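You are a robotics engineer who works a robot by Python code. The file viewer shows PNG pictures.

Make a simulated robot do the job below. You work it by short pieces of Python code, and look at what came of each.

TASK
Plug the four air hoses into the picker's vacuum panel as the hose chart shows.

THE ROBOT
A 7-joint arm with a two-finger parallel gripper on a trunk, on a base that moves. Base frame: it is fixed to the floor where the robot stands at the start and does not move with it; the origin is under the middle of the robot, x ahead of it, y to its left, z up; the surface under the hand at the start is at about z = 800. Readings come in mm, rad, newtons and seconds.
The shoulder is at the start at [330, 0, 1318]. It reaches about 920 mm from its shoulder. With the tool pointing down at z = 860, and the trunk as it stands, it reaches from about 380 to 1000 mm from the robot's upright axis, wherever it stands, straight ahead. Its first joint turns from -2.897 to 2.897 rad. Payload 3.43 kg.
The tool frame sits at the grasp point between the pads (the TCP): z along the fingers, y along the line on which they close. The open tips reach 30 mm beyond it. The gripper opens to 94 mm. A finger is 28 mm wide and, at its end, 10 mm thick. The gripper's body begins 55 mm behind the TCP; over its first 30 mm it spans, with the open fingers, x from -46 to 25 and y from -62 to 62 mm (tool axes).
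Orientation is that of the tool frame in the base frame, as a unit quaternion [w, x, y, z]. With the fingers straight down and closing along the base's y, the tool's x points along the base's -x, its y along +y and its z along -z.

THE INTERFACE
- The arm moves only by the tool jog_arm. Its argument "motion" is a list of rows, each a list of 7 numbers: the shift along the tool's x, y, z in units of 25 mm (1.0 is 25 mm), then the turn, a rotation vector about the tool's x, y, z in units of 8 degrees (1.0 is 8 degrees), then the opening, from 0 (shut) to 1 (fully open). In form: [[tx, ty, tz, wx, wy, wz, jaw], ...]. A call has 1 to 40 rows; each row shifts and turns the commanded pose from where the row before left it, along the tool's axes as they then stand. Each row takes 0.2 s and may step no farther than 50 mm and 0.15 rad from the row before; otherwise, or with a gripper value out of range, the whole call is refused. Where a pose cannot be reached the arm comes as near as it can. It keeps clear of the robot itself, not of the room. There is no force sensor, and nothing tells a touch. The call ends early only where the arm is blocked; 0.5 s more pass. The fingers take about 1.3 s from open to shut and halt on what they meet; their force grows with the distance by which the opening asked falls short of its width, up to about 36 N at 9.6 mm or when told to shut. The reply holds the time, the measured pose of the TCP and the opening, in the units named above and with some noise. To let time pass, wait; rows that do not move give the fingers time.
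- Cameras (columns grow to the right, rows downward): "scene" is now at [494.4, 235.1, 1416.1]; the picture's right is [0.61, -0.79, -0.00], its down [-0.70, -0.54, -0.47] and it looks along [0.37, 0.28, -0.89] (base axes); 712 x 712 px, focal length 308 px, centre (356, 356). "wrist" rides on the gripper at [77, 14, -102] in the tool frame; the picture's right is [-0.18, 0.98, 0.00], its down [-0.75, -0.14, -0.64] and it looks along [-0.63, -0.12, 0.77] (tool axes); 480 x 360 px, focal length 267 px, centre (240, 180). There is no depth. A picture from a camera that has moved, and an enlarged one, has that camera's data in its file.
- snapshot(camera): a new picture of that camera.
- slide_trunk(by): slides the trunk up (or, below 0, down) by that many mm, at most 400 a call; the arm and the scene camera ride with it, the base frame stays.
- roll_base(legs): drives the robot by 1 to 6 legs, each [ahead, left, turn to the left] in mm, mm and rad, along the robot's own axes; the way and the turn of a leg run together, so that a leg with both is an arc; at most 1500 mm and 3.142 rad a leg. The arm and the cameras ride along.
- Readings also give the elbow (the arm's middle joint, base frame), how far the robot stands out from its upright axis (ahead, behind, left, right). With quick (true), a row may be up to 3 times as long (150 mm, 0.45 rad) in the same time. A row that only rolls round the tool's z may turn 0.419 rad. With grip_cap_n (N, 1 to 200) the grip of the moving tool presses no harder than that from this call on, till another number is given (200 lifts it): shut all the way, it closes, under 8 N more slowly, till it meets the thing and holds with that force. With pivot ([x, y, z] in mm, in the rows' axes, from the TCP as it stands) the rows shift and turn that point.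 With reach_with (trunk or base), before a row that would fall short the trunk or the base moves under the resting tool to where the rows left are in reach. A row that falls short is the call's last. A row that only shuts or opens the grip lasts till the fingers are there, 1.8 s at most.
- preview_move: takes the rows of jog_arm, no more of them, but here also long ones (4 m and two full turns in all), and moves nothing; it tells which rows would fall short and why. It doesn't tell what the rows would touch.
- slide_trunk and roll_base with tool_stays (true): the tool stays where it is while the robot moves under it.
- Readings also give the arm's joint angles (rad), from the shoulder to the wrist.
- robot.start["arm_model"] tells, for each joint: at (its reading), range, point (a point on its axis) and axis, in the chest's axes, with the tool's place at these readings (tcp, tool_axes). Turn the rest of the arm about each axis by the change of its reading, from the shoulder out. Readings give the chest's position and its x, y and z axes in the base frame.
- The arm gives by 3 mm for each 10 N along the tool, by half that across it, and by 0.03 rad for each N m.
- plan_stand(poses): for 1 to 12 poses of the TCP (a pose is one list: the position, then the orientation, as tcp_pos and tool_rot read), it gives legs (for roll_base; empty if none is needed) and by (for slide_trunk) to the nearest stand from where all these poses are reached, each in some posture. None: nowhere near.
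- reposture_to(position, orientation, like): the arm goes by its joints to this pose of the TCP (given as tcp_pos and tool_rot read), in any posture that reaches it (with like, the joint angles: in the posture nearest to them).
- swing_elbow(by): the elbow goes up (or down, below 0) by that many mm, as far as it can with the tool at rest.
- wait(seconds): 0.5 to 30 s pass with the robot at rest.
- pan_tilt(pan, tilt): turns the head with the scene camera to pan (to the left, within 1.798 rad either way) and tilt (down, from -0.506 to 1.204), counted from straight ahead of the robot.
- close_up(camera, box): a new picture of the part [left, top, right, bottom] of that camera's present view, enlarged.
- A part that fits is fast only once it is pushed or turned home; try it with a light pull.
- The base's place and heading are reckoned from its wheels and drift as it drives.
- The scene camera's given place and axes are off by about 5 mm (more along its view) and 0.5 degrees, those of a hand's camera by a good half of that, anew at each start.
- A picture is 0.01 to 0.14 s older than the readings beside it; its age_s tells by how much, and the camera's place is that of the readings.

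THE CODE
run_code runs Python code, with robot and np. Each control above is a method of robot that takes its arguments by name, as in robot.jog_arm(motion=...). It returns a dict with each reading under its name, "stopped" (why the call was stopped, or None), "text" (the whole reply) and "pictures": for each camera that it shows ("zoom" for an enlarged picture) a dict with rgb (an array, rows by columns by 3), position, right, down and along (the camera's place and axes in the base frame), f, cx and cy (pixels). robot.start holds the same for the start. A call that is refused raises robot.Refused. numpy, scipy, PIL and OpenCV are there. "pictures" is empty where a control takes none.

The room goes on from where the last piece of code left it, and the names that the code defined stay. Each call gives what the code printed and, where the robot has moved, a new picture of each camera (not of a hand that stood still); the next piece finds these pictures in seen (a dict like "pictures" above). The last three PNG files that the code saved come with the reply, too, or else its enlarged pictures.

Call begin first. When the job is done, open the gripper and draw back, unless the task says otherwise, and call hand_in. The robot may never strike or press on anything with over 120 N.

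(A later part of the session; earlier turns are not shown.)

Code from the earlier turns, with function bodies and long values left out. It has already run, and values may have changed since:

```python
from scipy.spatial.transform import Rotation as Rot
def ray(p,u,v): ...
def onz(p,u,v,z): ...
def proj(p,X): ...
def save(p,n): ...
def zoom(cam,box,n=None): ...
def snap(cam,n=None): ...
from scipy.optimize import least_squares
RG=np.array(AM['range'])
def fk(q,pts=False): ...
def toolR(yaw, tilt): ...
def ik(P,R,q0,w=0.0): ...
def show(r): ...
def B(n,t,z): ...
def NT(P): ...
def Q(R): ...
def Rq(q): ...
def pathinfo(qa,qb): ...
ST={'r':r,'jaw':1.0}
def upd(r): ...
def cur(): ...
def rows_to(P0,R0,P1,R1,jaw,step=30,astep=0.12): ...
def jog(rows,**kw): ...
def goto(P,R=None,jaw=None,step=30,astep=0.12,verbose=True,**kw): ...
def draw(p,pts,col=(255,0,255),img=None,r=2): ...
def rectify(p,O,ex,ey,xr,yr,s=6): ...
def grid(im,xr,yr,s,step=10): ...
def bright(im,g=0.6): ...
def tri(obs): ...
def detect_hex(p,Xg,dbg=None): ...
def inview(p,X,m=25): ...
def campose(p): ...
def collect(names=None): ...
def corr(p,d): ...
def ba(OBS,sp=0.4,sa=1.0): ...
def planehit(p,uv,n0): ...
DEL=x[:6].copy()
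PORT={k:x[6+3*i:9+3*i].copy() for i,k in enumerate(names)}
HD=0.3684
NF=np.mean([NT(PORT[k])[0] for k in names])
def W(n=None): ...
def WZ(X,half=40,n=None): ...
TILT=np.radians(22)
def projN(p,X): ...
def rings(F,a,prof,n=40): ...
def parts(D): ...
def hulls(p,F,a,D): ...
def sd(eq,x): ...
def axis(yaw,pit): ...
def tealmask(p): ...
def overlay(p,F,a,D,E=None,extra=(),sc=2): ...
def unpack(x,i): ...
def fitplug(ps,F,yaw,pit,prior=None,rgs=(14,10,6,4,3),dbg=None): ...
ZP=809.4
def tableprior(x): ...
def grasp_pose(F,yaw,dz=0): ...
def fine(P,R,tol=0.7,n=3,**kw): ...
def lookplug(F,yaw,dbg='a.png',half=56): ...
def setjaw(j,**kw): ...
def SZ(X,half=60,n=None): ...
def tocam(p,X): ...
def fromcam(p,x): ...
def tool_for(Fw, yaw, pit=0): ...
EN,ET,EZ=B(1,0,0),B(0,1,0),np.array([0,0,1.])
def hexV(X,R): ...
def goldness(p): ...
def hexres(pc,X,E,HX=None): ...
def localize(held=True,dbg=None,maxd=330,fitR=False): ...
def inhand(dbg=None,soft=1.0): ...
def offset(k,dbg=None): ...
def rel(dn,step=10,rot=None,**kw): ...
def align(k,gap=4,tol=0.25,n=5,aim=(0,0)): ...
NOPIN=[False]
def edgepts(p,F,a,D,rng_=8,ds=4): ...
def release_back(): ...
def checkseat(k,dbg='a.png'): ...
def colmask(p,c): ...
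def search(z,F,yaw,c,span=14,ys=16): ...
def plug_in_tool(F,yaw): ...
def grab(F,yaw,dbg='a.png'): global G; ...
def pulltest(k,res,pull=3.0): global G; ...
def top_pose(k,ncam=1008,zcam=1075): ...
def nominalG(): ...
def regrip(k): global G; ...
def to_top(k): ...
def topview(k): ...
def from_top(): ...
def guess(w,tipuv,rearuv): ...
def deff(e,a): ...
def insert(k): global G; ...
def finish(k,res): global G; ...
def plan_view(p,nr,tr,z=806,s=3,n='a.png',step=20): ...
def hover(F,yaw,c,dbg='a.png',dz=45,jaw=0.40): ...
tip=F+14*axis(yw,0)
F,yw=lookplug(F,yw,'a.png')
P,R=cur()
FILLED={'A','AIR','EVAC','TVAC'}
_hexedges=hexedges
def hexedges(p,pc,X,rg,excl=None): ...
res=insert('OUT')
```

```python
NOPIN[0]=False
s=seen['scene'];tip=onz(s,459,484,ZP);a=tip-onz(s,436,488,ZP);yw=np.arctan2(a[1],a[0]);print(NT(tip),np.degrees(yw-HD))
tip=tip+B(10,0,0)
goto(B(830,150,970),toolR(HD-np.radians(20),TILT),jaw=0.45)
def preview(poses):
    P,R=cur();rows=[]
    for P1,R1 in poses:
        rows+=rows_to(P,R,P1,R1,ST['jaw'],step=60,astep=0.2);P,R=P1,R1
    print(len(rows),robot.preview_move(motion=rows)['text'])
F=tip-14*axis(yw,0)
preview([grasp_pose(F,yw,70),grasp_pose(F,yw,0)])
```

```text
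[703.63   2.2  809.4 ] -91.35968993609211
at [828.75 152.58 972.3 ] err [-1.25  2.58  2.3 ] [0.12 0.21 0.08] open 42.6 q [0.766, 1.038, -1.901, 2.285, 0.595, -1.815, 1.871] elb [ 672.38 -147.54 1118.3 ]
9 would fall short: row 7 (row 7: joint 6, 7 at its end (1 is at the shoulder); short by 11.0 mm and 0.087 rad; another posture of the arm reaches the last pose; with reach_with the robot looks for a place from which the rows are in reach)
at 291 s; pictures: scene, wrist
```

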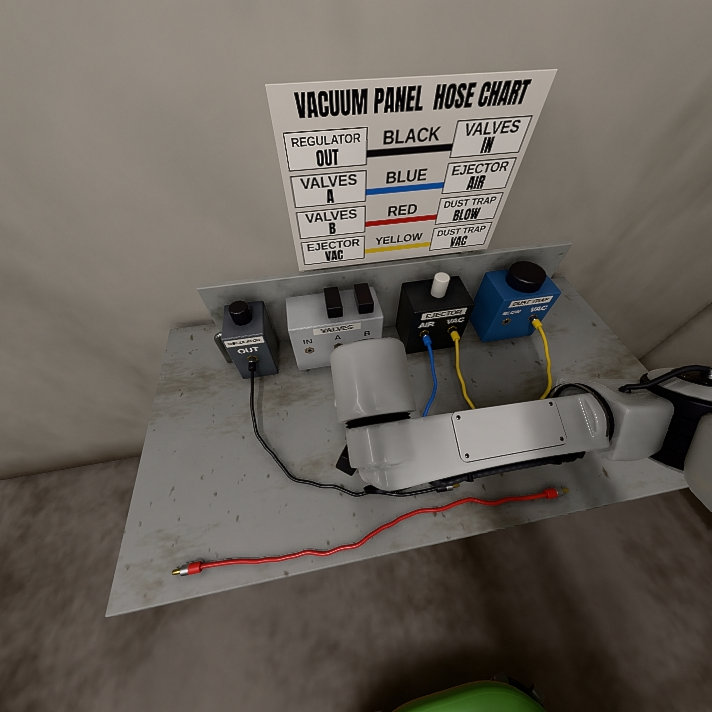

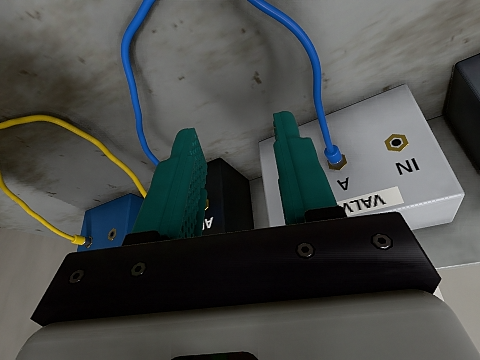

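```python
r=ST['r'];ch=np.array(r['chest position']);CA=np.array(r['chest axes']).T;q=np.array(r['joint angles'])
for dzt in (0,85):
  for dzg in (45,0):
    P,R=grasp_pose(F,yw,dzg);Pc=CA.T@(P-ch-[0,0,dzt]);Rc_=CA.T@R;qq=q.copy()
    for q3 in (-1.9,-2.1,-2.3,-2.45):
        def f(x):
            p,rr=fk(x);return np.r_[p-Pc,300*Rot.from_matrix(rr@Rc_.T).as_rotvec(),300*(x[2]-q3)]
        so=least_squares(f,np.clip(qq,RG[:,0]+1e-3,RG[:,1]-1e-3),bounds=(RG[:,0],RG[:,1]));qq=so.x
        print(dzt,dzg,qq,round(np.linalg.norm(so.fun),1))
```

```text
0 45 [ 1.01  0.92 -2.03  2.22  0.8  -2.01  2.96] 58.3
0 45 [ 1.05  0.92 -2.14  2.27  0.71 -2.01  3.  ] 19.0
0 45 [ 1.12  0.92 -2.26  2.31  0.59 -1.98  3.  ] 18.4
0 45 [ 1.18  0.92 -2.36  2.34  0.49 -1.95  3.  ] 45.3
0 0 [ 1.51 -0.01 -1.9   1.82 -0.39 -2.01  1.88] 49.3
0 0 [ 1.15  0.72 -2.15  2.11  0.49 -2.01  2.79] 26.3
0 0 [ 1.08  0.91 -2.29  2.19  0.58 -1.88  3.  ] 4.1
0 0 [ 1.14  0.91 -2.38  2.22  0.49 -1.85  3.  ] 32.4
85 45 [ 1.37  0.15 -1.92  1.78 -0.17 -2.01  2.11] 46.8
85 45 [ 1.32  0.44 -2.14  1.93  0.16 -2.01  2.47] 28.2
85 45 [ 1.4   0.53 -2.3   2.    0.18 -1.96  2.57] 0.0
85 45 [ 1.79  0.3  -2.45  1.94 -0.11 -1.96  2.25] 0.0
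85 0 [ 1.35  0.15 -1.92  1.63 -0.15 -1.88  2.16] 48.4
85 0 [ 1.33  0.38 -2.14  1.76  0.1  -1.89  2.43] 32.2
85 0 [ 1.31  0.56 -2.31  1.87  0.23 -1.82  2.65] 4.7
85 0 [ 1.74  0.32 -2.45  1.82 -0.08 -1.84  2.31] 0.0
at 291 s; pictures: none, as the robot has not moved
```

```python
goto(B(880,-30,1010),toolR(HD,TILT),jaw=1.0)
r=upd(robot.roll_base(legs=[[-30,170,0]]));show(r);print(r['robot x, y, heading'])
def register(poses):
    global HD,EN,ET,NF
    Z=[]
    for P,R in poses:
        goto(P,R,verbose=False);w=W()
        for k,X in PORT.items():
            if inview(w,X,25) and np.linalg.norm(X-w['position'])<330:
                u,v=proj(w,X);u=round(np.clip(u,48,432));v=round(np.clip(v,36,324))
                Z.append((k,corr(zoom('wrist',[u-48,v-36,u+48,v+36]),DEL),len(Z) and 0))
    c=np.mean(list(PORT.values()),0)
    def T(d,X): return c+Rot.from_rotvec([0,0,d[3]/1000]).as_matrix()@(X-c)+d[:3]
    d=np.zeros(4)
    # coarse shift from the open ports
    hits=[]
    for k,z,_ in Z:
        if k in FILLED: continue
        b=detect_hex(z,PORT[k])
        if b is not None and np.linalg.norm(b[3]-PORT[k])<25: hits.append((k,z,b[1]));print(k,NT(b[3]-PORT[k]),round(b[2]))
    so=least_squares(lambda d:np.r_[np.concatenate([(proj(z,T(d,PORT[k]))-uv)/5 for k,z,uv in hits]),d[:2]/8,d[2]/0.3,d[3]/8],d);d=so.x
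    print('shift',NT(d[:3]),'turn mrad',d[3],'res',so.fun[:-4]*5)
    for k in PORT: PORT[k]=T(d,PORT[k])
    HD+=d[3]/1000;EN,ET=B(1,0,0),B(0,1,0)
register([(B(900,170,990),toolR(HD,TILT)),(B(930,250,950),toolR(HD,TILT)),(B(930,110,950),toolR(HD,TILT)),(B(900,-170,990),toolR(HD,TILT))])
print(localize(held=False)[1])
goto(B(900,190,980),toolR(HD,TILT),verbose=False);print(localize(held=False)[1])
```

```text
at [ 878.04  -29.91 1010.  ] err [-1.96  0.09  0.  ] [0.1  0.08 0.05] open 93.7 q [1.244, 1.299, -1.89, 2.285, 0.808, -1.353, 1.162] elb [ 571.76 -284.07 1209.3 ]
stopped None | tcp [736.4, 437.3, 1008.7] [0.187, -0.18, 0.965, 0.036] open 93.7 q [1.244, 1.299, -1.89, 2.285, 0.806, -1.354, 1.166] elb [544.7, 90.0, 1210.6] chest [282.9, 333.0, 1320.8]
[-21.5, 208.2, 0.388]
B [0.   1.64 0.01] 381
IN [-0.    0.11 -1.08] 380
IN [ 0.    0.43 -0.67] 377
B [ 0.    0.09 -0.53] 380
BLOW [ 0.   -0.29 -0.49] 371
shift [-0.56  0.3  -0.06] turn mrad 0.32336227858111366 res [-6.4  -0.75  1.02  2.51  1.77  0.63  1.08  0.22  1.91 -0.06]
d [ 0.26 -0.05 -0.21 -0.25  0.64  0.13] med 0.10 {'EVAC': 13, 'BLOW': 78}
d [-1.25 -0.86 -0.22  0.91 -2.04  0.2 ] med 0.21 {'IN': 78, 'A': 34, 'B': 78}
at 303 s; pictures: scene, wrist, 1049_zoom.png, 1050_zoom.png, 1051_zoom.png
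```

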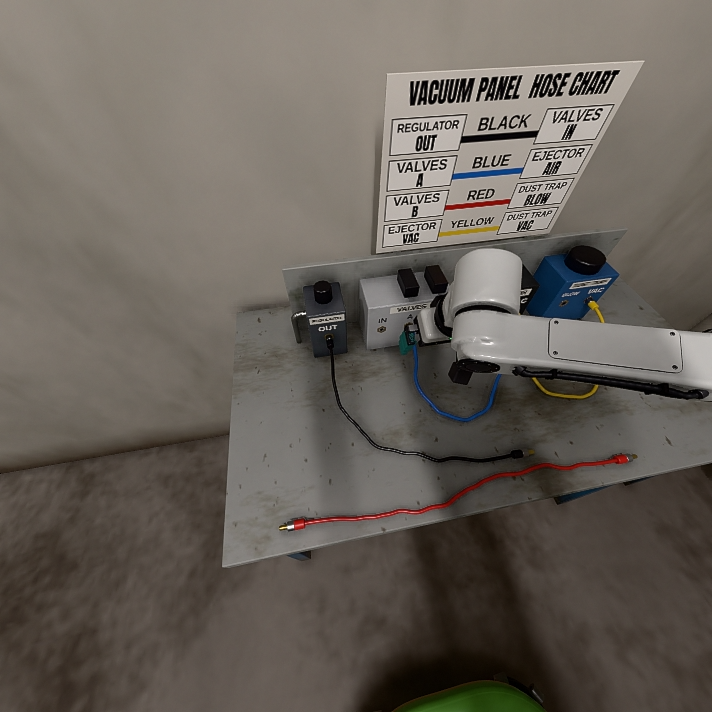

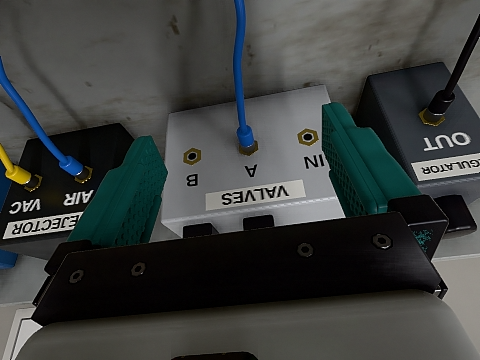

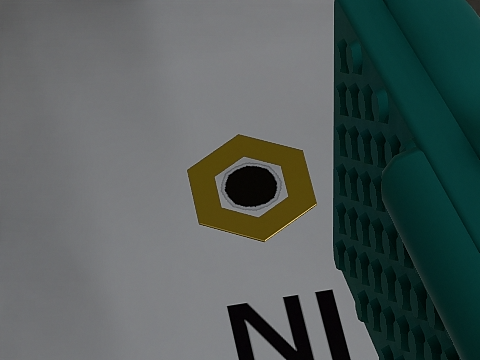

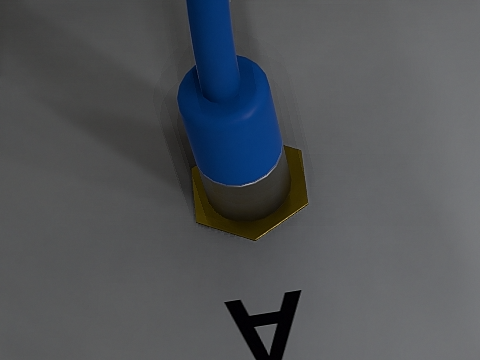

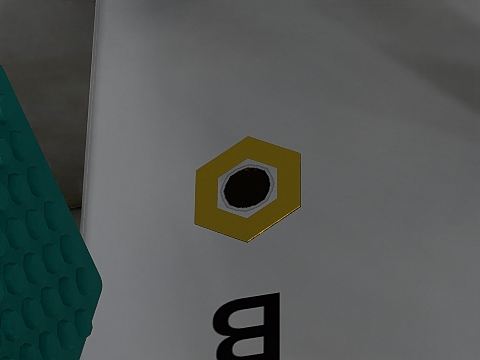

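```python
def reach(poses):
    P,R=cur();rows=[]
    for P1,R1 in poses:
        rows+=rows_to(P,R,P1,R1,ST['jaw'],step=60,astep=0.2);P,R=P1,R1
    t=robot.preview_move(motion=rows)['text'];print(t);return t.startswith('every row')
ST['jaw']=0.45
if reach([grasp_pose(F,yw,75),grasp_pose(F,yw,0)]):
    goto(*grasp_pose(F,yw,75))
```

```text
every row is in reach
at [717.63  42.72 910.2 ] err [ 2.99 -1.44  0.2 ] [0.05 0.03 0.41] open 42.4 q [1.489, 1.009, -2.086, 2.246, 0.593, -1.883, 2.477] elb [ 450.06  -90.71 1107.8 ]
at 306 s; pictures: scene, wrist
```

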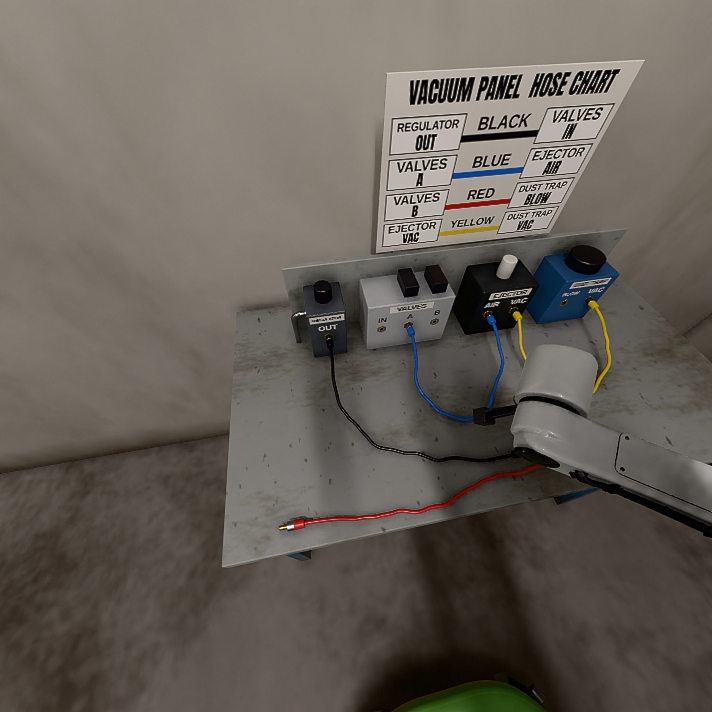

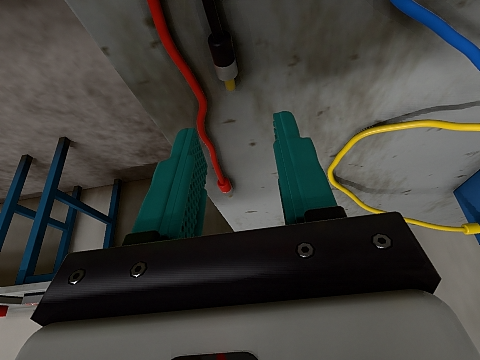

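```python
F,yw=guess(W(),(230,87),(219,39))
F,yw=lookplug(F,yw,'b.png',half=48)
goto(*grasp_pose(F,yw,22),step=15,jaw=0.3)
F,yw=lookplug(F,yw,'a.png')
n,t,_=NT(F);plan_view(W(),(int(n)-60,int(n)+60),(int(t)-40,int(t)+70),s=6,n='c.png',step=10)
```

```text
guess [709.99   4.51 809.4 ] -92.85022666344895 41.6139245918996
plug [711.25  18.4  809.95] yaw -92.5 pit 0.3 med 0.26 [110, 62, 35]
at [712.74  46.43 856.1 ] err [ 0.27 -0.14 -0.9 ] [ 0.    0.12 -0.09] open 28.2 q [1.489, 0.958, -2.182, 2.133, 0.513, -1.792, 2.505] elb [ 444.44  -79.43 1092.  ]
plug [710.88  19.29 808.96] yaw -92.5 pit 0.2 med 0.43 [97, 53, 23]
at 308 s; pictures: scene, wrist, b.png, a.png, c.png
```

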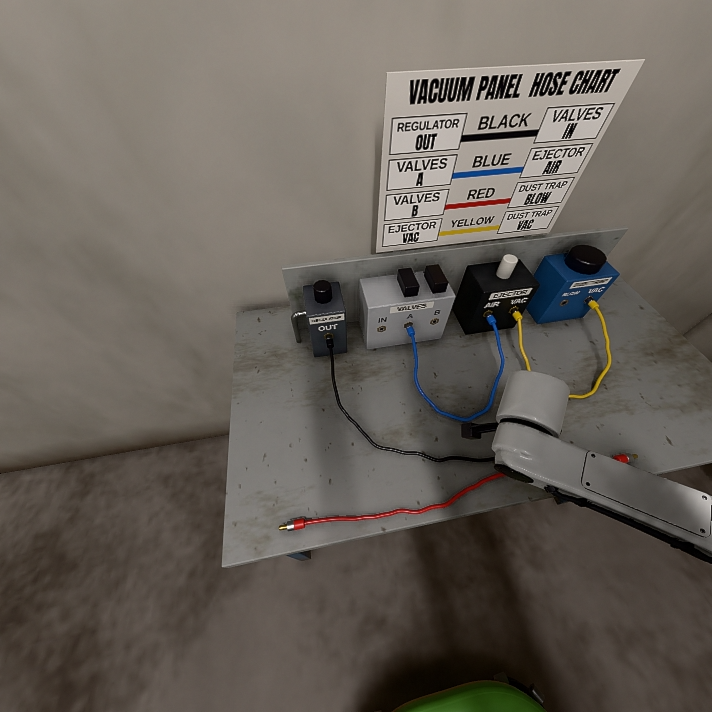

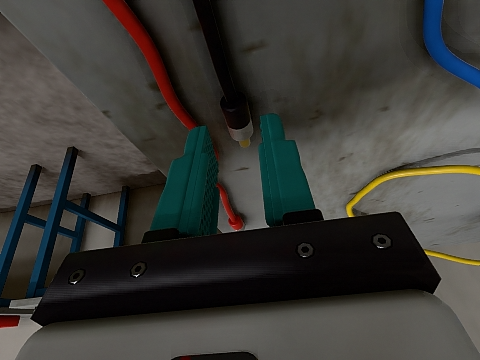

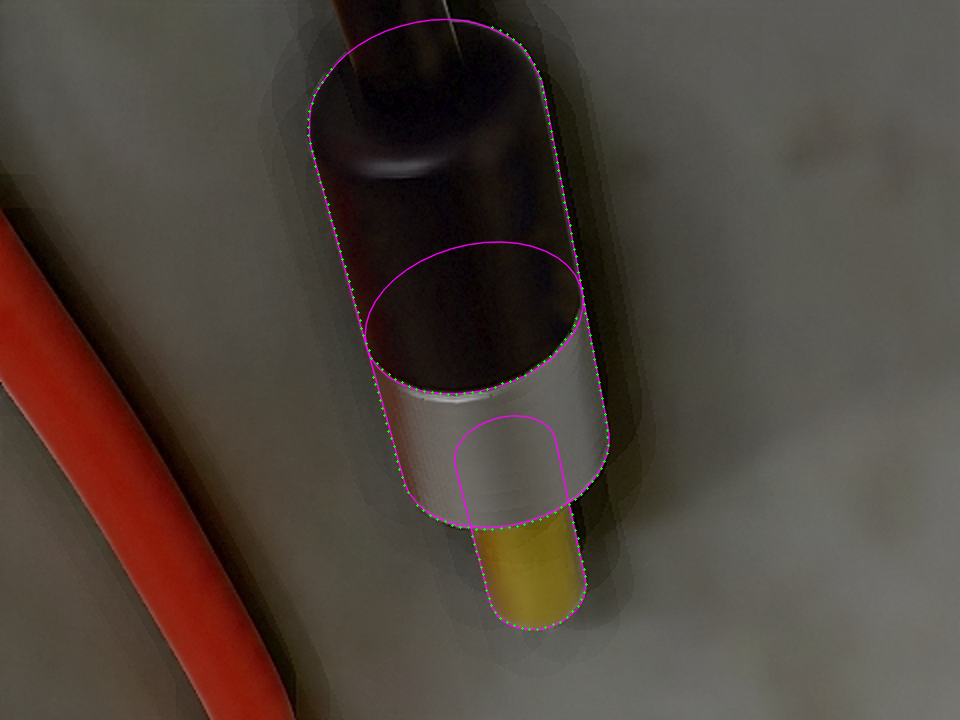

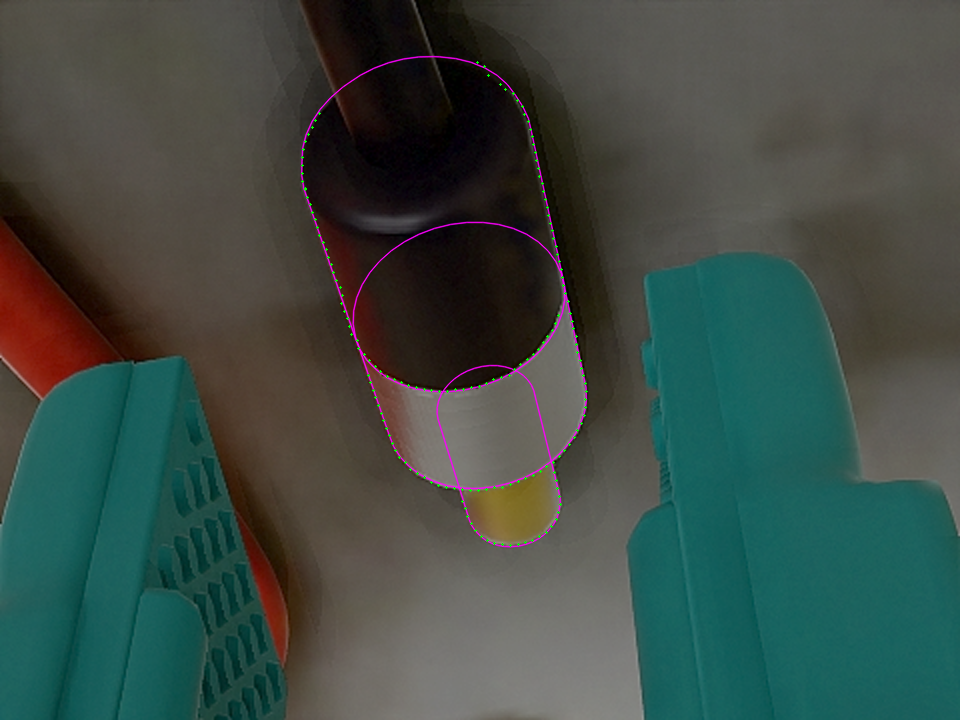

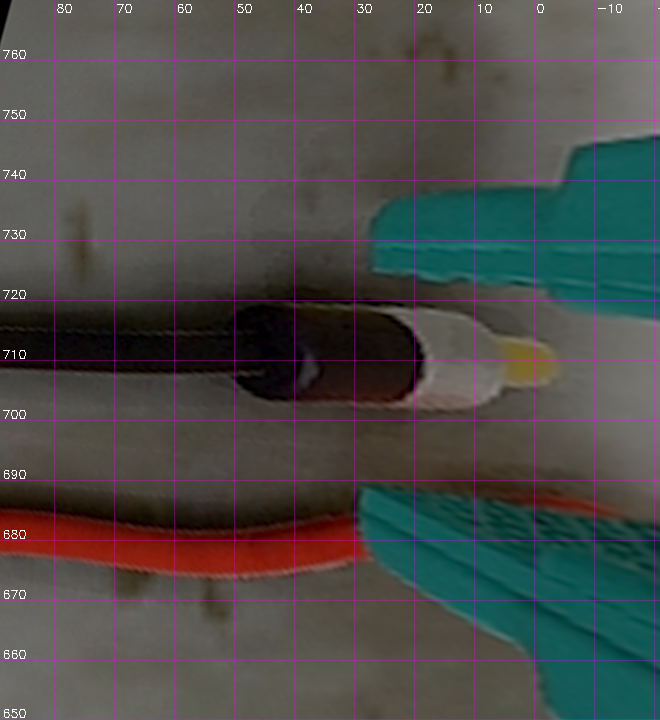

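```python
setjaw(0.27)
grab(F,yw,'c.png')
P,R=cur();goto(P+B(15,0,70),step=15,verbose=False)
goto(*tool_for(B(860,110,935),HD-np.radians(55)),step=20,astep=0.1)
goto(*tool_for(B(955,225,925),HD-np.radians(10)),step=20,astep=0.1)
goto(*tool_for(PORT['IN']-B(45,0,0),HD),step=15,astep=0.1)
G=inhand('b.png');e,a=offset('IN','a.png')
```

```text
opening 25.1 [712.7   46.34 856.  ]
plug [711.3   19.8  809.12] yaw -92.3 pit 0.2 med 0.31 [95, 42, 21]
shift [ 1.73  1.44 -6.52]
plug [711.14  19.11 809.22] yaw -92.3 pit 0.1 med 0.44 [97, 37, 18]
shift [2.23 0.74 0.66]
plug [710.47  20.04 809.34] yaw -92.3 pit 0.3 med 0.35 [100, 54, 20]
shift [-1.5  -0.54  0.08]
before [-17.06   0.4   34.02]
opening 14.7 [712.77  45.13 834.5 ]
in hand [-17.33   0.53  34.12] tilt 21.7 yaw 0.1 med 0.43 [42, 30, 8]
at [841.74 132.52 961.2 ] err [-1.4  -0.74  0.92] [ 0.38 -0.09 -0.15] open 14.7 q [1.08, 1.197, -1.916, 2.14, 0.747, -1.695, 2.117] elb [ 580.27  -69.73 1171.  ]
at [924.89 230.65 949.2 ] err [-1.73  1.12 -1.08] [-0.41  0.02  0.25] open 14.7 q [0.841, 1.292, -1.948, 1.936, 0.777, -1.293, 1.487] elb [ 651.59  -25.25 1207.6 ]
at [956.52 246.19 901.4 ] err [ 1.33 -1.3   0.33] [ 0.42 -0.24  0.3 ] open 14.7 q [0.768, 1.255, -1.991, 1.752, 0.773, -1.1, 1.295] elb [ 663.88   -0.94 1191.6 ]
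in hand [-17.43   0.48  34.15] tilt 21.3 yaw 0.1 med 0.43 [26, 26, 8]
tip-port [-32.18  -2.18  -0.83] axis yaw 0.0 pit 0.6 d [-0.82 -0.14  0.15 -0.11 -3.3   0.43] med 0.23 {'OUT': 32, 'IN': 10, 'A': 9, 'B': 78}
at 319 s; pictures: scene, wrist, c.png, b.png, a.png
```

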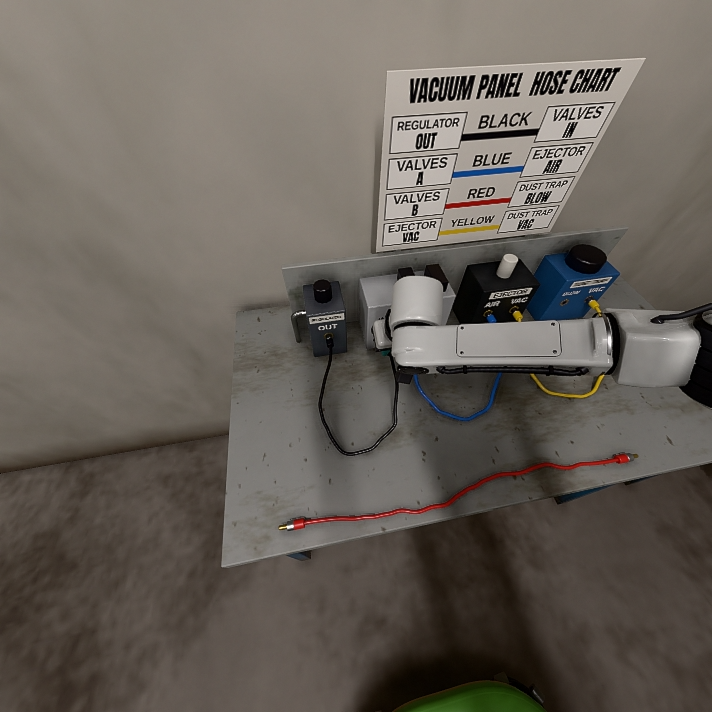

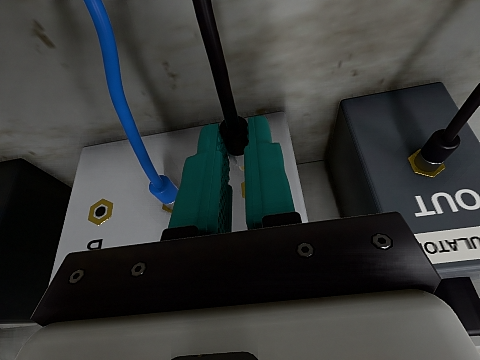

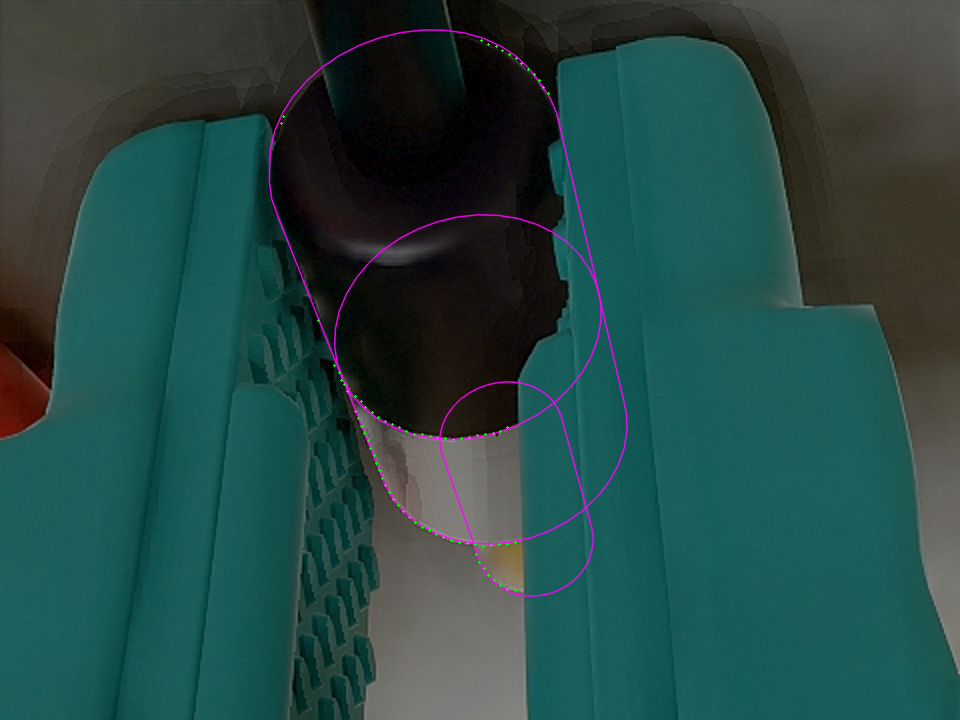

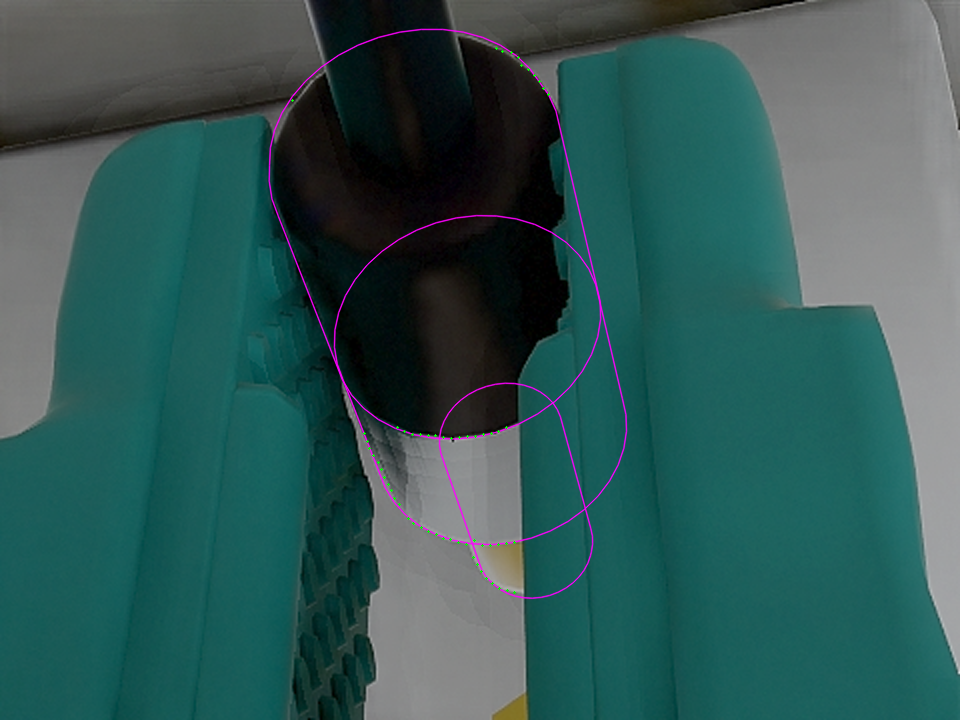

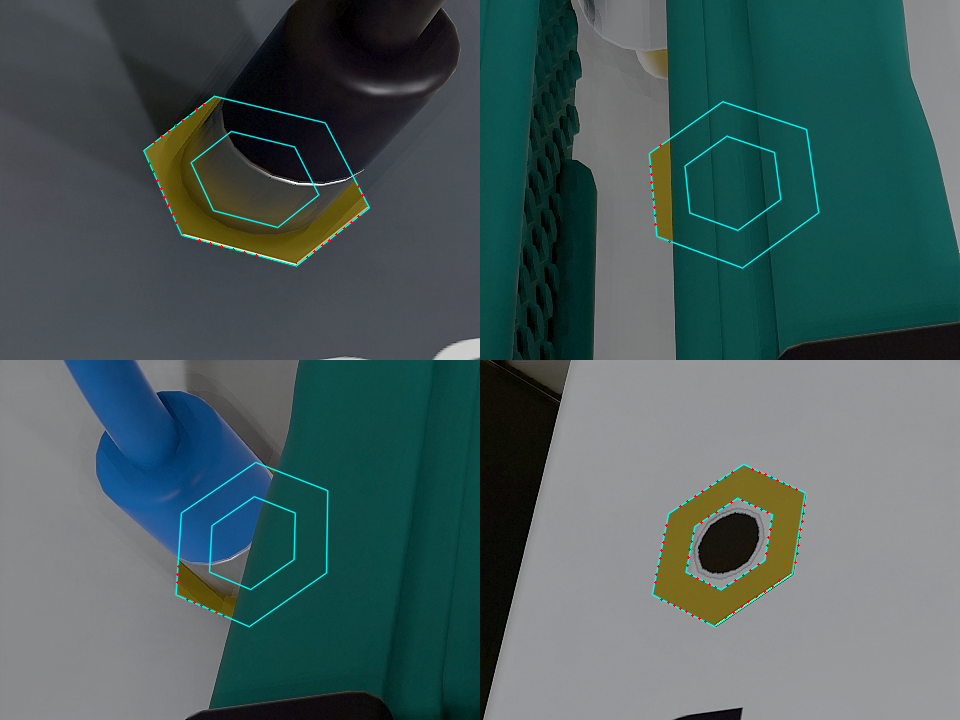

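```python
res=insert('IN')
if res and res[1][0]>12.8:
    FILLED.add('IN');finish('IN',res)
```

```text
tip-port [-32.18  -2.18  -0.83] axis yaw 0.0 pit 0.6 d [-0.82 -0.14  0.15 -0.13 -3.31  0.41] med 0.22 {'OUT': 34, 'IN': 10, 'A': 9, 'B': 78}
tip-port [-11.9    0.81   0.19] axis yaw 0.0 pit 0.1 d [-0.66  0.19 -1.14 -0.4  -1.12 -0.26] med 0.20 {'OUT': 34, 'IN': 26, 'A': 34, 'B': 78}
in hand [-17.46   0.38  34.22] tilt 21.4 yaw -0.1 med 0.41 [28, 27, 9]
tip-port [-11.85   0.67   0.12] axis yaw -0.1 pit 0.0 d [-0.64  0.2  -1.14 -0.35 -1.16 -0.27] med 0.20 {'OUT': 34, 'IN': 26, 'A': 34, 'B': 78}
tip-port [-3.13 -0.19  0.16] axis yaw -0.2 pit -0.1 d [ 1.22  0.74  0.26 -1.16 -0.96 -0.16] med 0.23 {'OUT': 34, 'IN': 23, 'A': 34, 'B': 78}
in hand [-17.54   0.4   34.2 ] tilt 21.1 yaw 0.0 med 0.37 [28, 26, 8]
tip-port [3.48 0.21 0.58] axis yaw -0.1 pit 0.2 d [-0.6  -1.08 -0.14  0.64 -0.71  0.97] med 0.24 {'OUT': 33, 'IN': 13, 'A': 34, 'B': 78}
in hand [-17.59   0.37  34.28] tilt 21.1 yaw -0.0 med 0.28 [32, 27, 0]
tip-port [7.67 0.12 0.59] axis yaw -0.2 pit 0.1 d [-0.36 -0.29  0.54 -0.13 -2.15  2.38] med 0.27 {'OUT': 35, 'IN': 10, 'A': 34, 'B': 78}
   cmd 9.5 lag 1.8 deff -5.91
in hand [-17.7    0.36  34.42] tilt 21.0 yaw -0.1 med 0.26 [35, 27, 0]
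tip-port [9.92 0.09 0.5 ] axis yaw -0.3 pit -0.3 d [-0.13 -1.29  0.18  0.53 -1.02  0.82] med 0.26 {'OUT': 35, 'IN': 7, 'A': 34, 'B': 78}
   cmd 14.5 lag 4.6 deff -3.6
in hand [-17.83   0.34  34.59] tilt 20.9 yaw -0.1 med 0.31 [39, 30, 0]
tip-port [13.7   0.03  0.33] axis yaw -0.3 pit -0.2 d [-1.47 -0.31  0.73 -0.11 -1.14  0.19] med 0.26 {'OUT': 34, 'IN': 4, 'A': 34, 'B': 78}
   cmd 17.5 lag 3.8 deff -0.17
in hand [-17.96   0.26  34.93] tilt 21.2 yaw -0.3 med 0.31 [39, 30, 0]
tip-port [14.7  -0.11 -0.11] axis yaw -0.5 pit -0.8 d [-0.94 -0.27  0.31 -0.55 -0.06  1.91] med 0.29 {'OUT': 33, 'IN': 1, 'A': 34, 'B': 78}
   cmd 20.5 lag 5.8 deff 0.35
in hand [-18.12   0.22  35.18] tilt 21.2 yaw -0.4 med 0.43 [39, 30, 0]
tip-port [14.98 -0.25 -0.51] axis yaw -0.7 pit -1.4 d [-1.04 -1.26  0.32 -0.51 -3.28 -0.07] med 0.30 {'OUT': 32, 'IN': 2, 'A': 34, 'B': 78}
   cmd 23.5 lag 8.5 deff 0.24
in hand [-18.32   0.21  35.22] tilt 20.7 yaw -0.4 med 0.4 [38, 30, 0]
tip-port [15.27 -0.27 -0.26] axis yaw -0.6 pit 0.4 d [ 0.81 -0.05 -0.73  0.21 -0.52  2.3 ] med 0.27 {'OUT': 31, 'IN': 2, 'A': 34, 'B': 78}
   after pull: deff 0.18
in hand [-18.4    0.17  35.43] tilt 20.7 yaw -0.5 med 0.26 [39, 30, 0]
tip-port [15.45 -0.31 -0.64] axis yaw -0.7 pit -0.7 d [-0.42 -0.35  0.43 -0.86 -0.2   0.03] med 0.28 {'OUT': 32, 'IN': 2, 'A': 34, 'B': 78}
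   pressed: deff 0.19
opening 33.5 [1004.72  248.58  903.6 ]
IN face-port [ 0.24 -0.18 -0.8 ] yaw -1.1 pit -2.1 med 0.42 [120, 58, 0] d [ 0.21 -0.5  -0.27 -0.31 -2.62  1.25] med 0.25 {'OUT': 30, 'IN': 34, 'A': 34, 'B': 78}
at 333 s; pictures: scene, wrist, b.png, a.png
```

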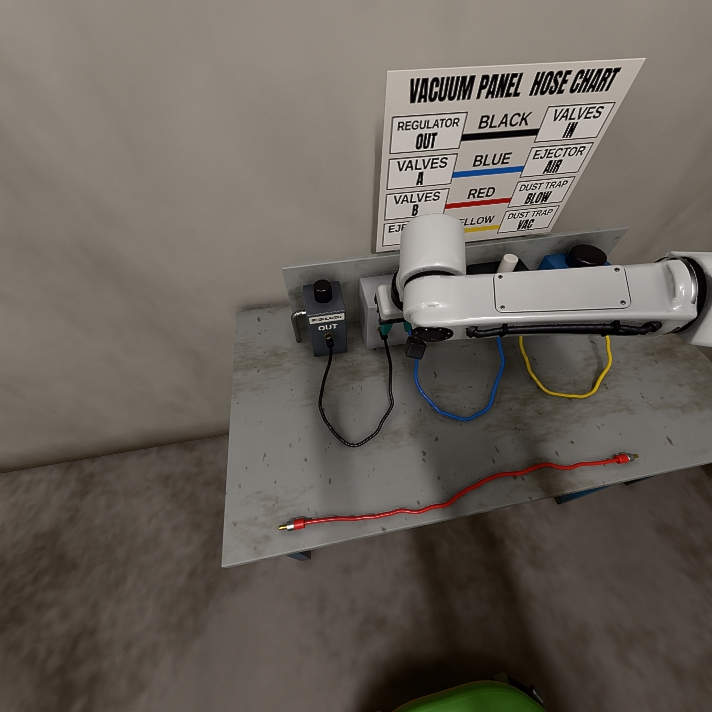

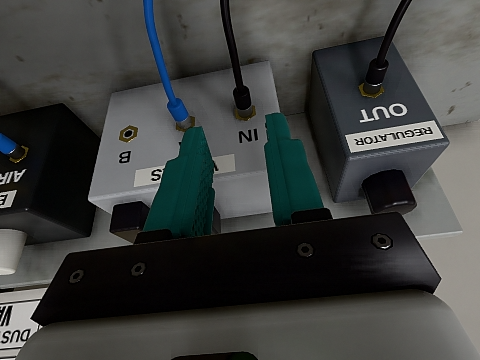

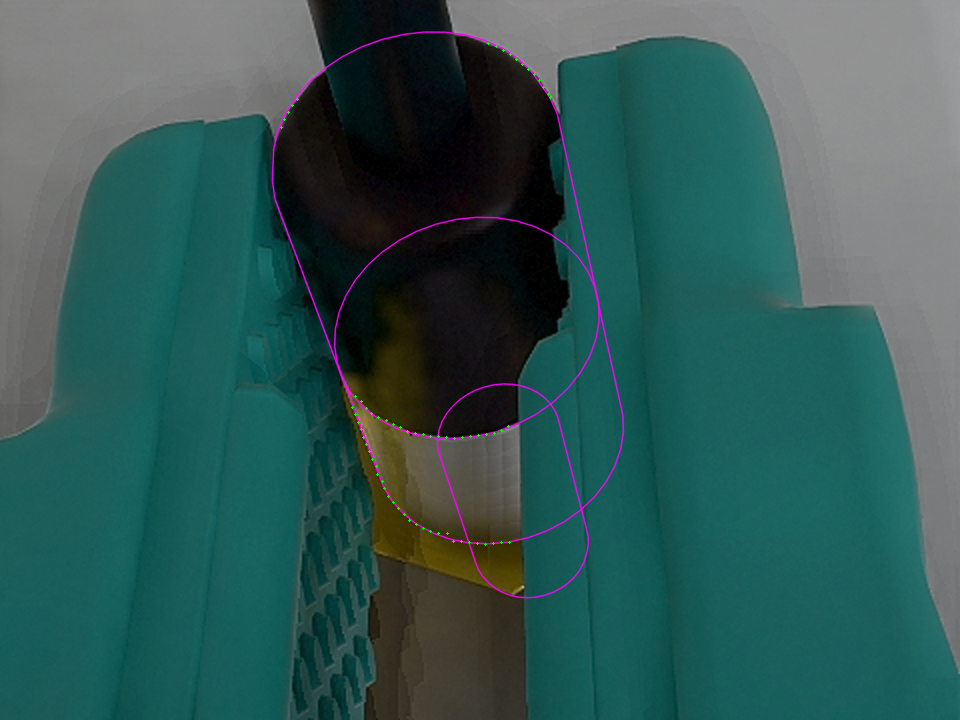

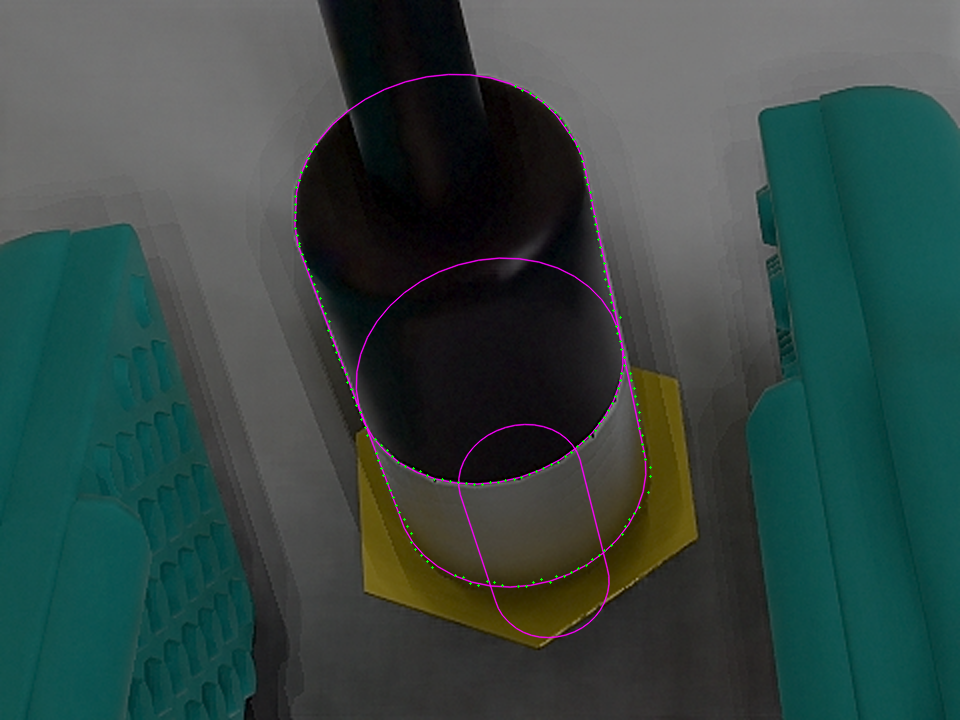

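```python
NOPIN[0]=False
goto(B(880,200,1020),toolR(HD,TILT),jaw=1.0,verbose=False)
r=upd(robot.roll_base(legs=[[10,-190,0]]));show(r);print(r['robot x, y, heading'])
register([(B(900,100,990),toolR(HD,TILT)),(B(920,130,970),toolR(HD,TILT)),(B(900,-190,990),toolR(HD,TILT)),(B(920,-230,970),toolR(HD,TILT))])
print(localize(held=False)[1])
ST['jaw']=0.45
F=B(668,-190,ZP);yw=HD-np.radians(92)
if reach([(B(800,-200,980),toolR(HD-np.radians(40),TILT)),grasp_pose(F,yw,75),grasp_pose(F,yw,0)]):
    goto(B(800,-200,980),toolR(HD-np.radians(40),TILT),verbose=False);goto(*grasp_pose(F,yw,75))
```

```text
stopped None | tcp [830.7, 332.6, 1019.9] [0.189, -0.183, 0.964, 0.037] open 93.7 q [1.025, 1.429, -1.908, 2.204, 0.873, -1.281, 1.34] elb [679.3, -26.1, 1257.6] chest [365.3, 161.2, 1320.7]
[59.8, 35.3, 0.391]
B [0.   3.91 0.56] 375
B [ 0.    4.26 -1.41] 382
BLOW [0.   3.62 2.32] 361
BLOW [0.   3.12 1.39] 359
shift [ 0.34  3.62 -0.  ] turn mrad 6.0809626356848145 res [-1.68 -2.23 -2.68  5.72  1.38 -3.36  2.68 -0.44]
d [ 0.32 -0.17 -1.15 -0.97  0.59 -1.91] med 0.31 {'EVAC': 35, 'BLOW': 78, 'TVAC': 35}
every row is in reach
at [ 668.43 -161.09  908.9 ] err [-0.55  0.73 -1.1 ] [-0.24 -0.12  0.2 ] open 42.6 q [1.67, 1.042, -2.25, 2.386, 0.506, -1.881, 2.492] elb [ 401.18 -295.48 1113.8 ]
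at 346 s; pictures: scene, wrist, 1228_zoom.png, 1229_zoom.png, 1230_zoom.png
```

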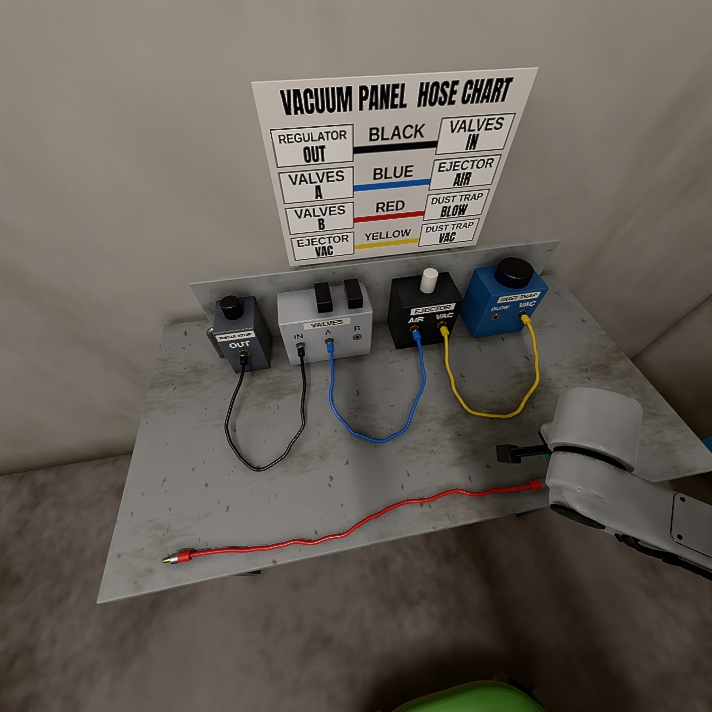

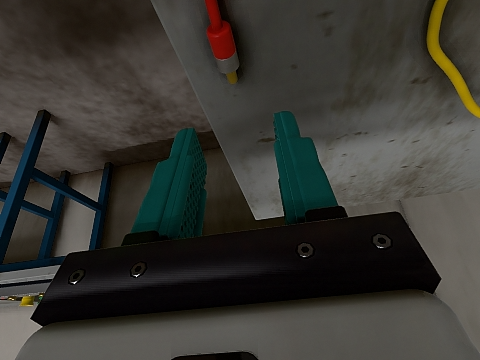

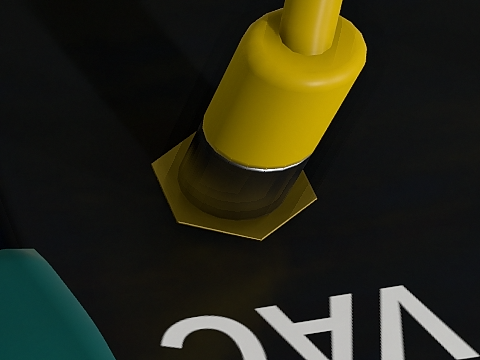

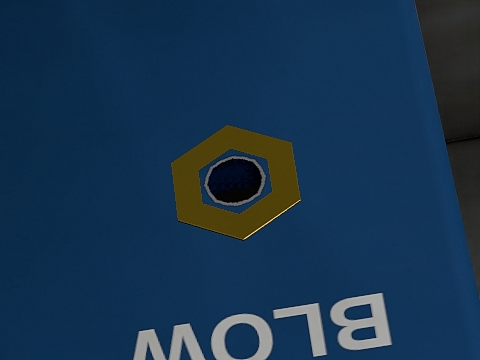

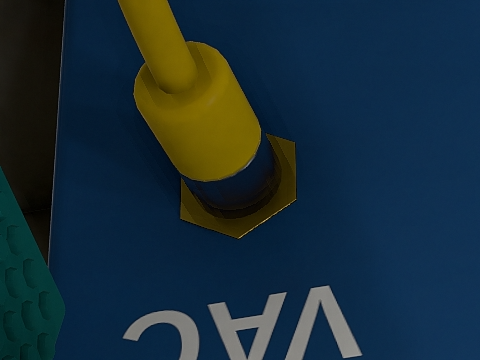

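```python
F,yw=guess(W(),(233,80),(218,31))
F,yw=lookplug(F,yw,'b.png',half=48)
goto(*grasp_pose(F,yw,22),step=15,jaw=0.38)
F,yw=lookplug(F,yw,'a.png')
```

```text
guess [ 663.25 -192.    809.4 ] -89.49978772138458 40.805823283805395
plug [ 663.36 -178.18  809.79] yaw -90.3 pit -0.0 med 0.25 [114, 56, 37]
at [ 664.9  -150.67  857.9 ] err [ 1.39 -0.69  0.9 ] [-0.18  0.16 -0.11] open 35.9 q [1.662, 1.002, -2.365, 2.278, 0.41, -1.775, 2.499] elb [ 403.88 -281.5  1100.9 ]
plug [ 664.9  -179.09  808.99] yaw -90.4 pit 0.1 med 0.28 [97, 52, 23]
at 347 s; pictures: scene, wrist, b.png, a.png
```

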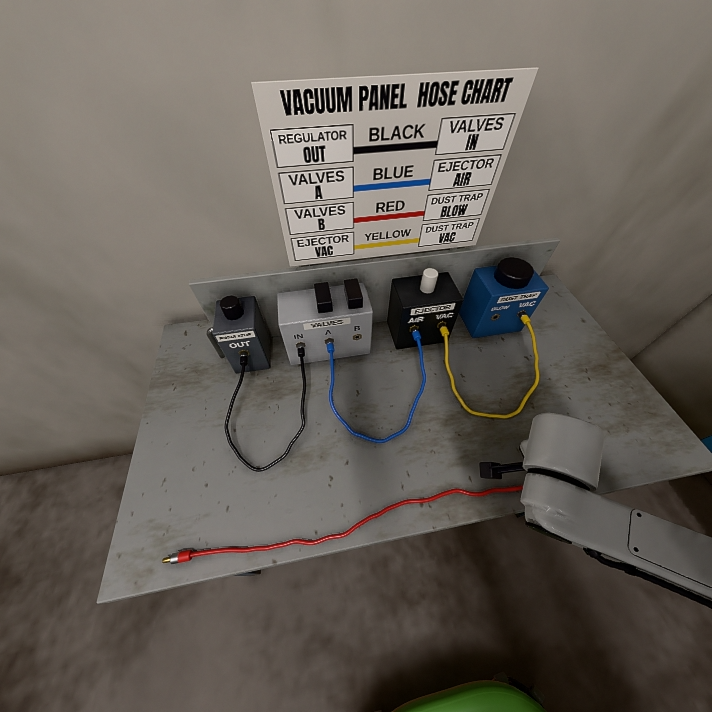

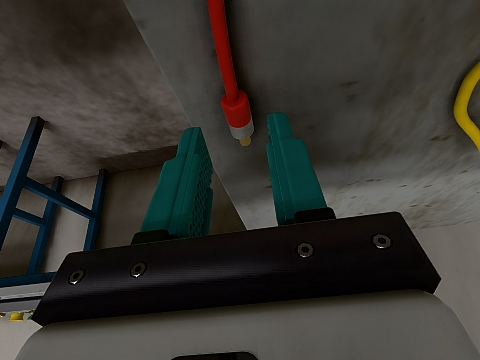

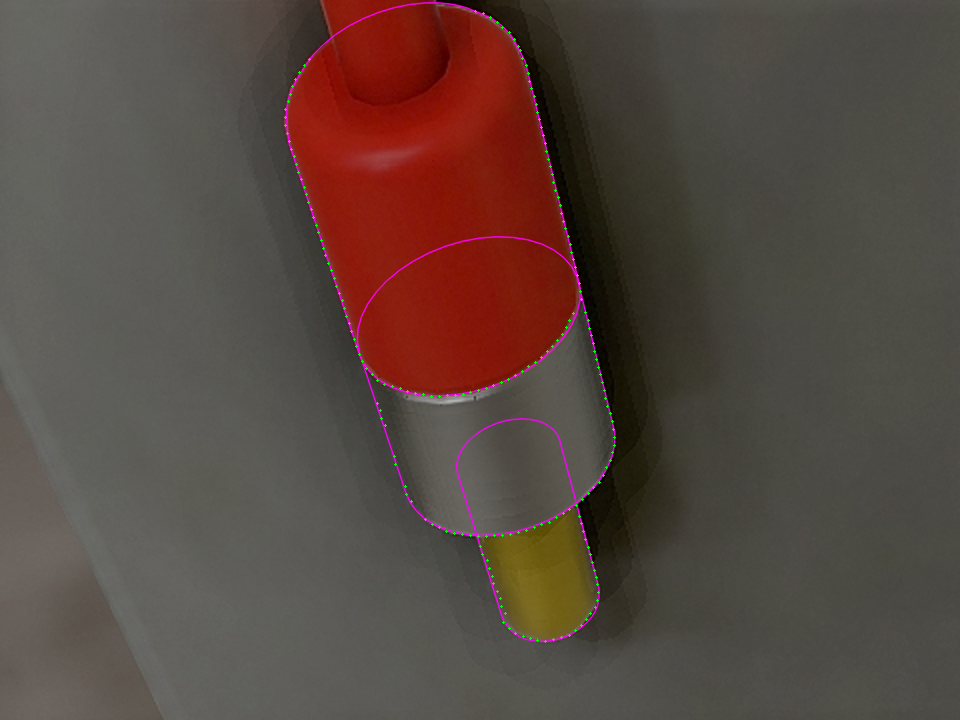

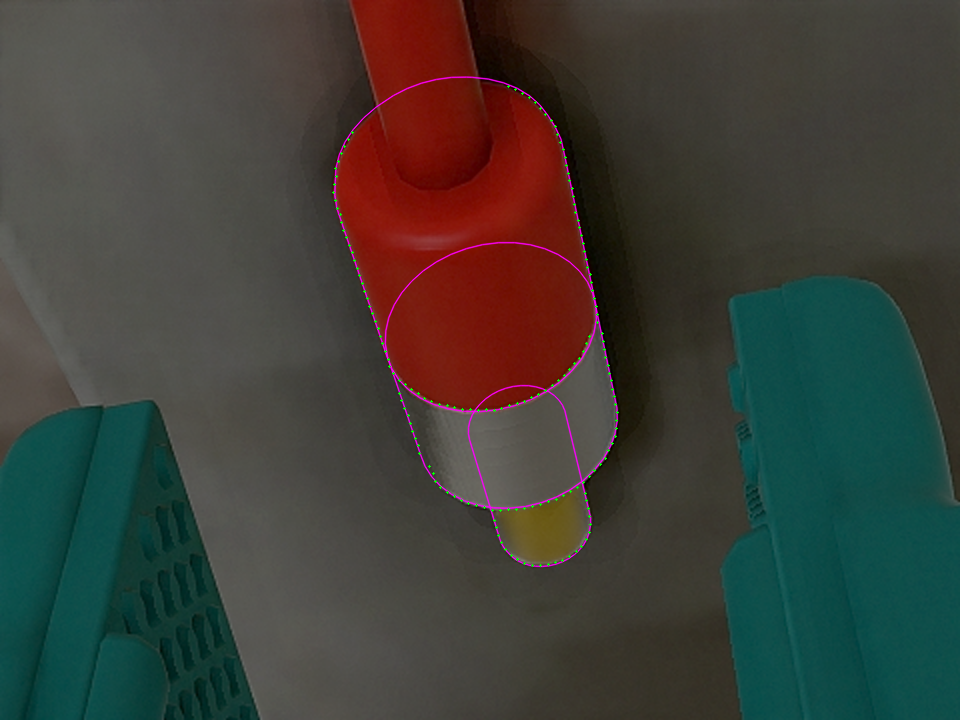

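```python
grab(F,yw,None)
P,R=cur();goto(P+B(15,-10,65),step=15,verbose=False)
goto(*tool_for(B(770,-240,930),HD-np.radians(65)),step=20,astep=0.1)
goto(*tool_for(B(880,-250,950),HD-np.radians(30)),step=20,astep=0.1)
snap('scene','c.png')
goto(*tool_for(B(970,-228,935),HD-np.radians(5)),step=20,astep=0.1)
goto(*tool_for(PORT['BLOW']-B(45,0,0),HD),step=15,astep=0.1)
G=inhand('b.png');e,a=offset('BLOW','a.png')
```

```text
plug [ 663.9  -178.21  808.42] yaw -90.3 pit 0.1 med 0.3 [100, 53, 21]
shift [ 1.46  2.28 -4.74]
plug [ 664.64 -180.01  809.34] yaw -90.2 pit 0.2 med 0.27 [101, 53, 21]
shift [ 1.25  0.05 -0.27]
plug [ 664.61 -178.4   809.09] yaw -90.3 pit 0.2 med 0.28 [102, 54, 20]
shift [-0.15 -0.03  0.16]
before [-18.26   0.4   34.49]
opening 14.5 [ 665.61 -152.14  834.4 ]
in hand [-18.78   0.48  34.4 ] tilt 21.3 yaw -0.2 med 0.48 [71, 28, 7]
at [ 756.2  -214.96  953.7 ] err [-0.61 -1.91 -1.52] [-0.4  -0.2   0.56] open 14.5 q [1.571, 1.25, -2.063, 2.278, 0.658, -1.588, 1.988] elb [ 437.54 -328.7  1188.8 ]
at [ 853.73 -234.2   974.1 ] err [-0.01  1.29 -1.12] [0.16 0.16 0.11] open 14.5 q [1.438, 1.41, -1.981, 2.063, 0.848, -1.196, 1.367] elb [ 487.02 -337.31 1243.1 ]
at [ 941.6  -228.26  963.1 ] err [ 1.54 -2.31  2.88] [ 0.2   0.05 -0.33] open 14.5 q [1.25, 1.433, -1.96, 1.765, 1.059, -0.948, 0.827] elb [ 553.02 -315.13 1257.5 ]
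at [ 955.12 -225.3   901.2 ] err [0.63 1.18 0.19] [-0.22 -0.31 -0.22] open 14.5 q [1.182, 1.353, -2.032, 1.611, 1.035, -0.829, 0.709] elb [ 571.44 -298.09 1223.5 ]
in hand [-18.83   0.64  34.11] tilt 20.3 yaw 0.1 med 0.39 [50, 26, 6]
tip-port [-33.26   0.65   0.04] axis yaw 0.2 pit 1.2 d [-0.13 -0.65  0.29  0.21  0.12 -0.26] med 0.16 {'EVAC': 34, 'BLOW': 13, 'TVAC': 18}
at 360 s; pictures: scene, wrist, c.png, b.png, a.png
```

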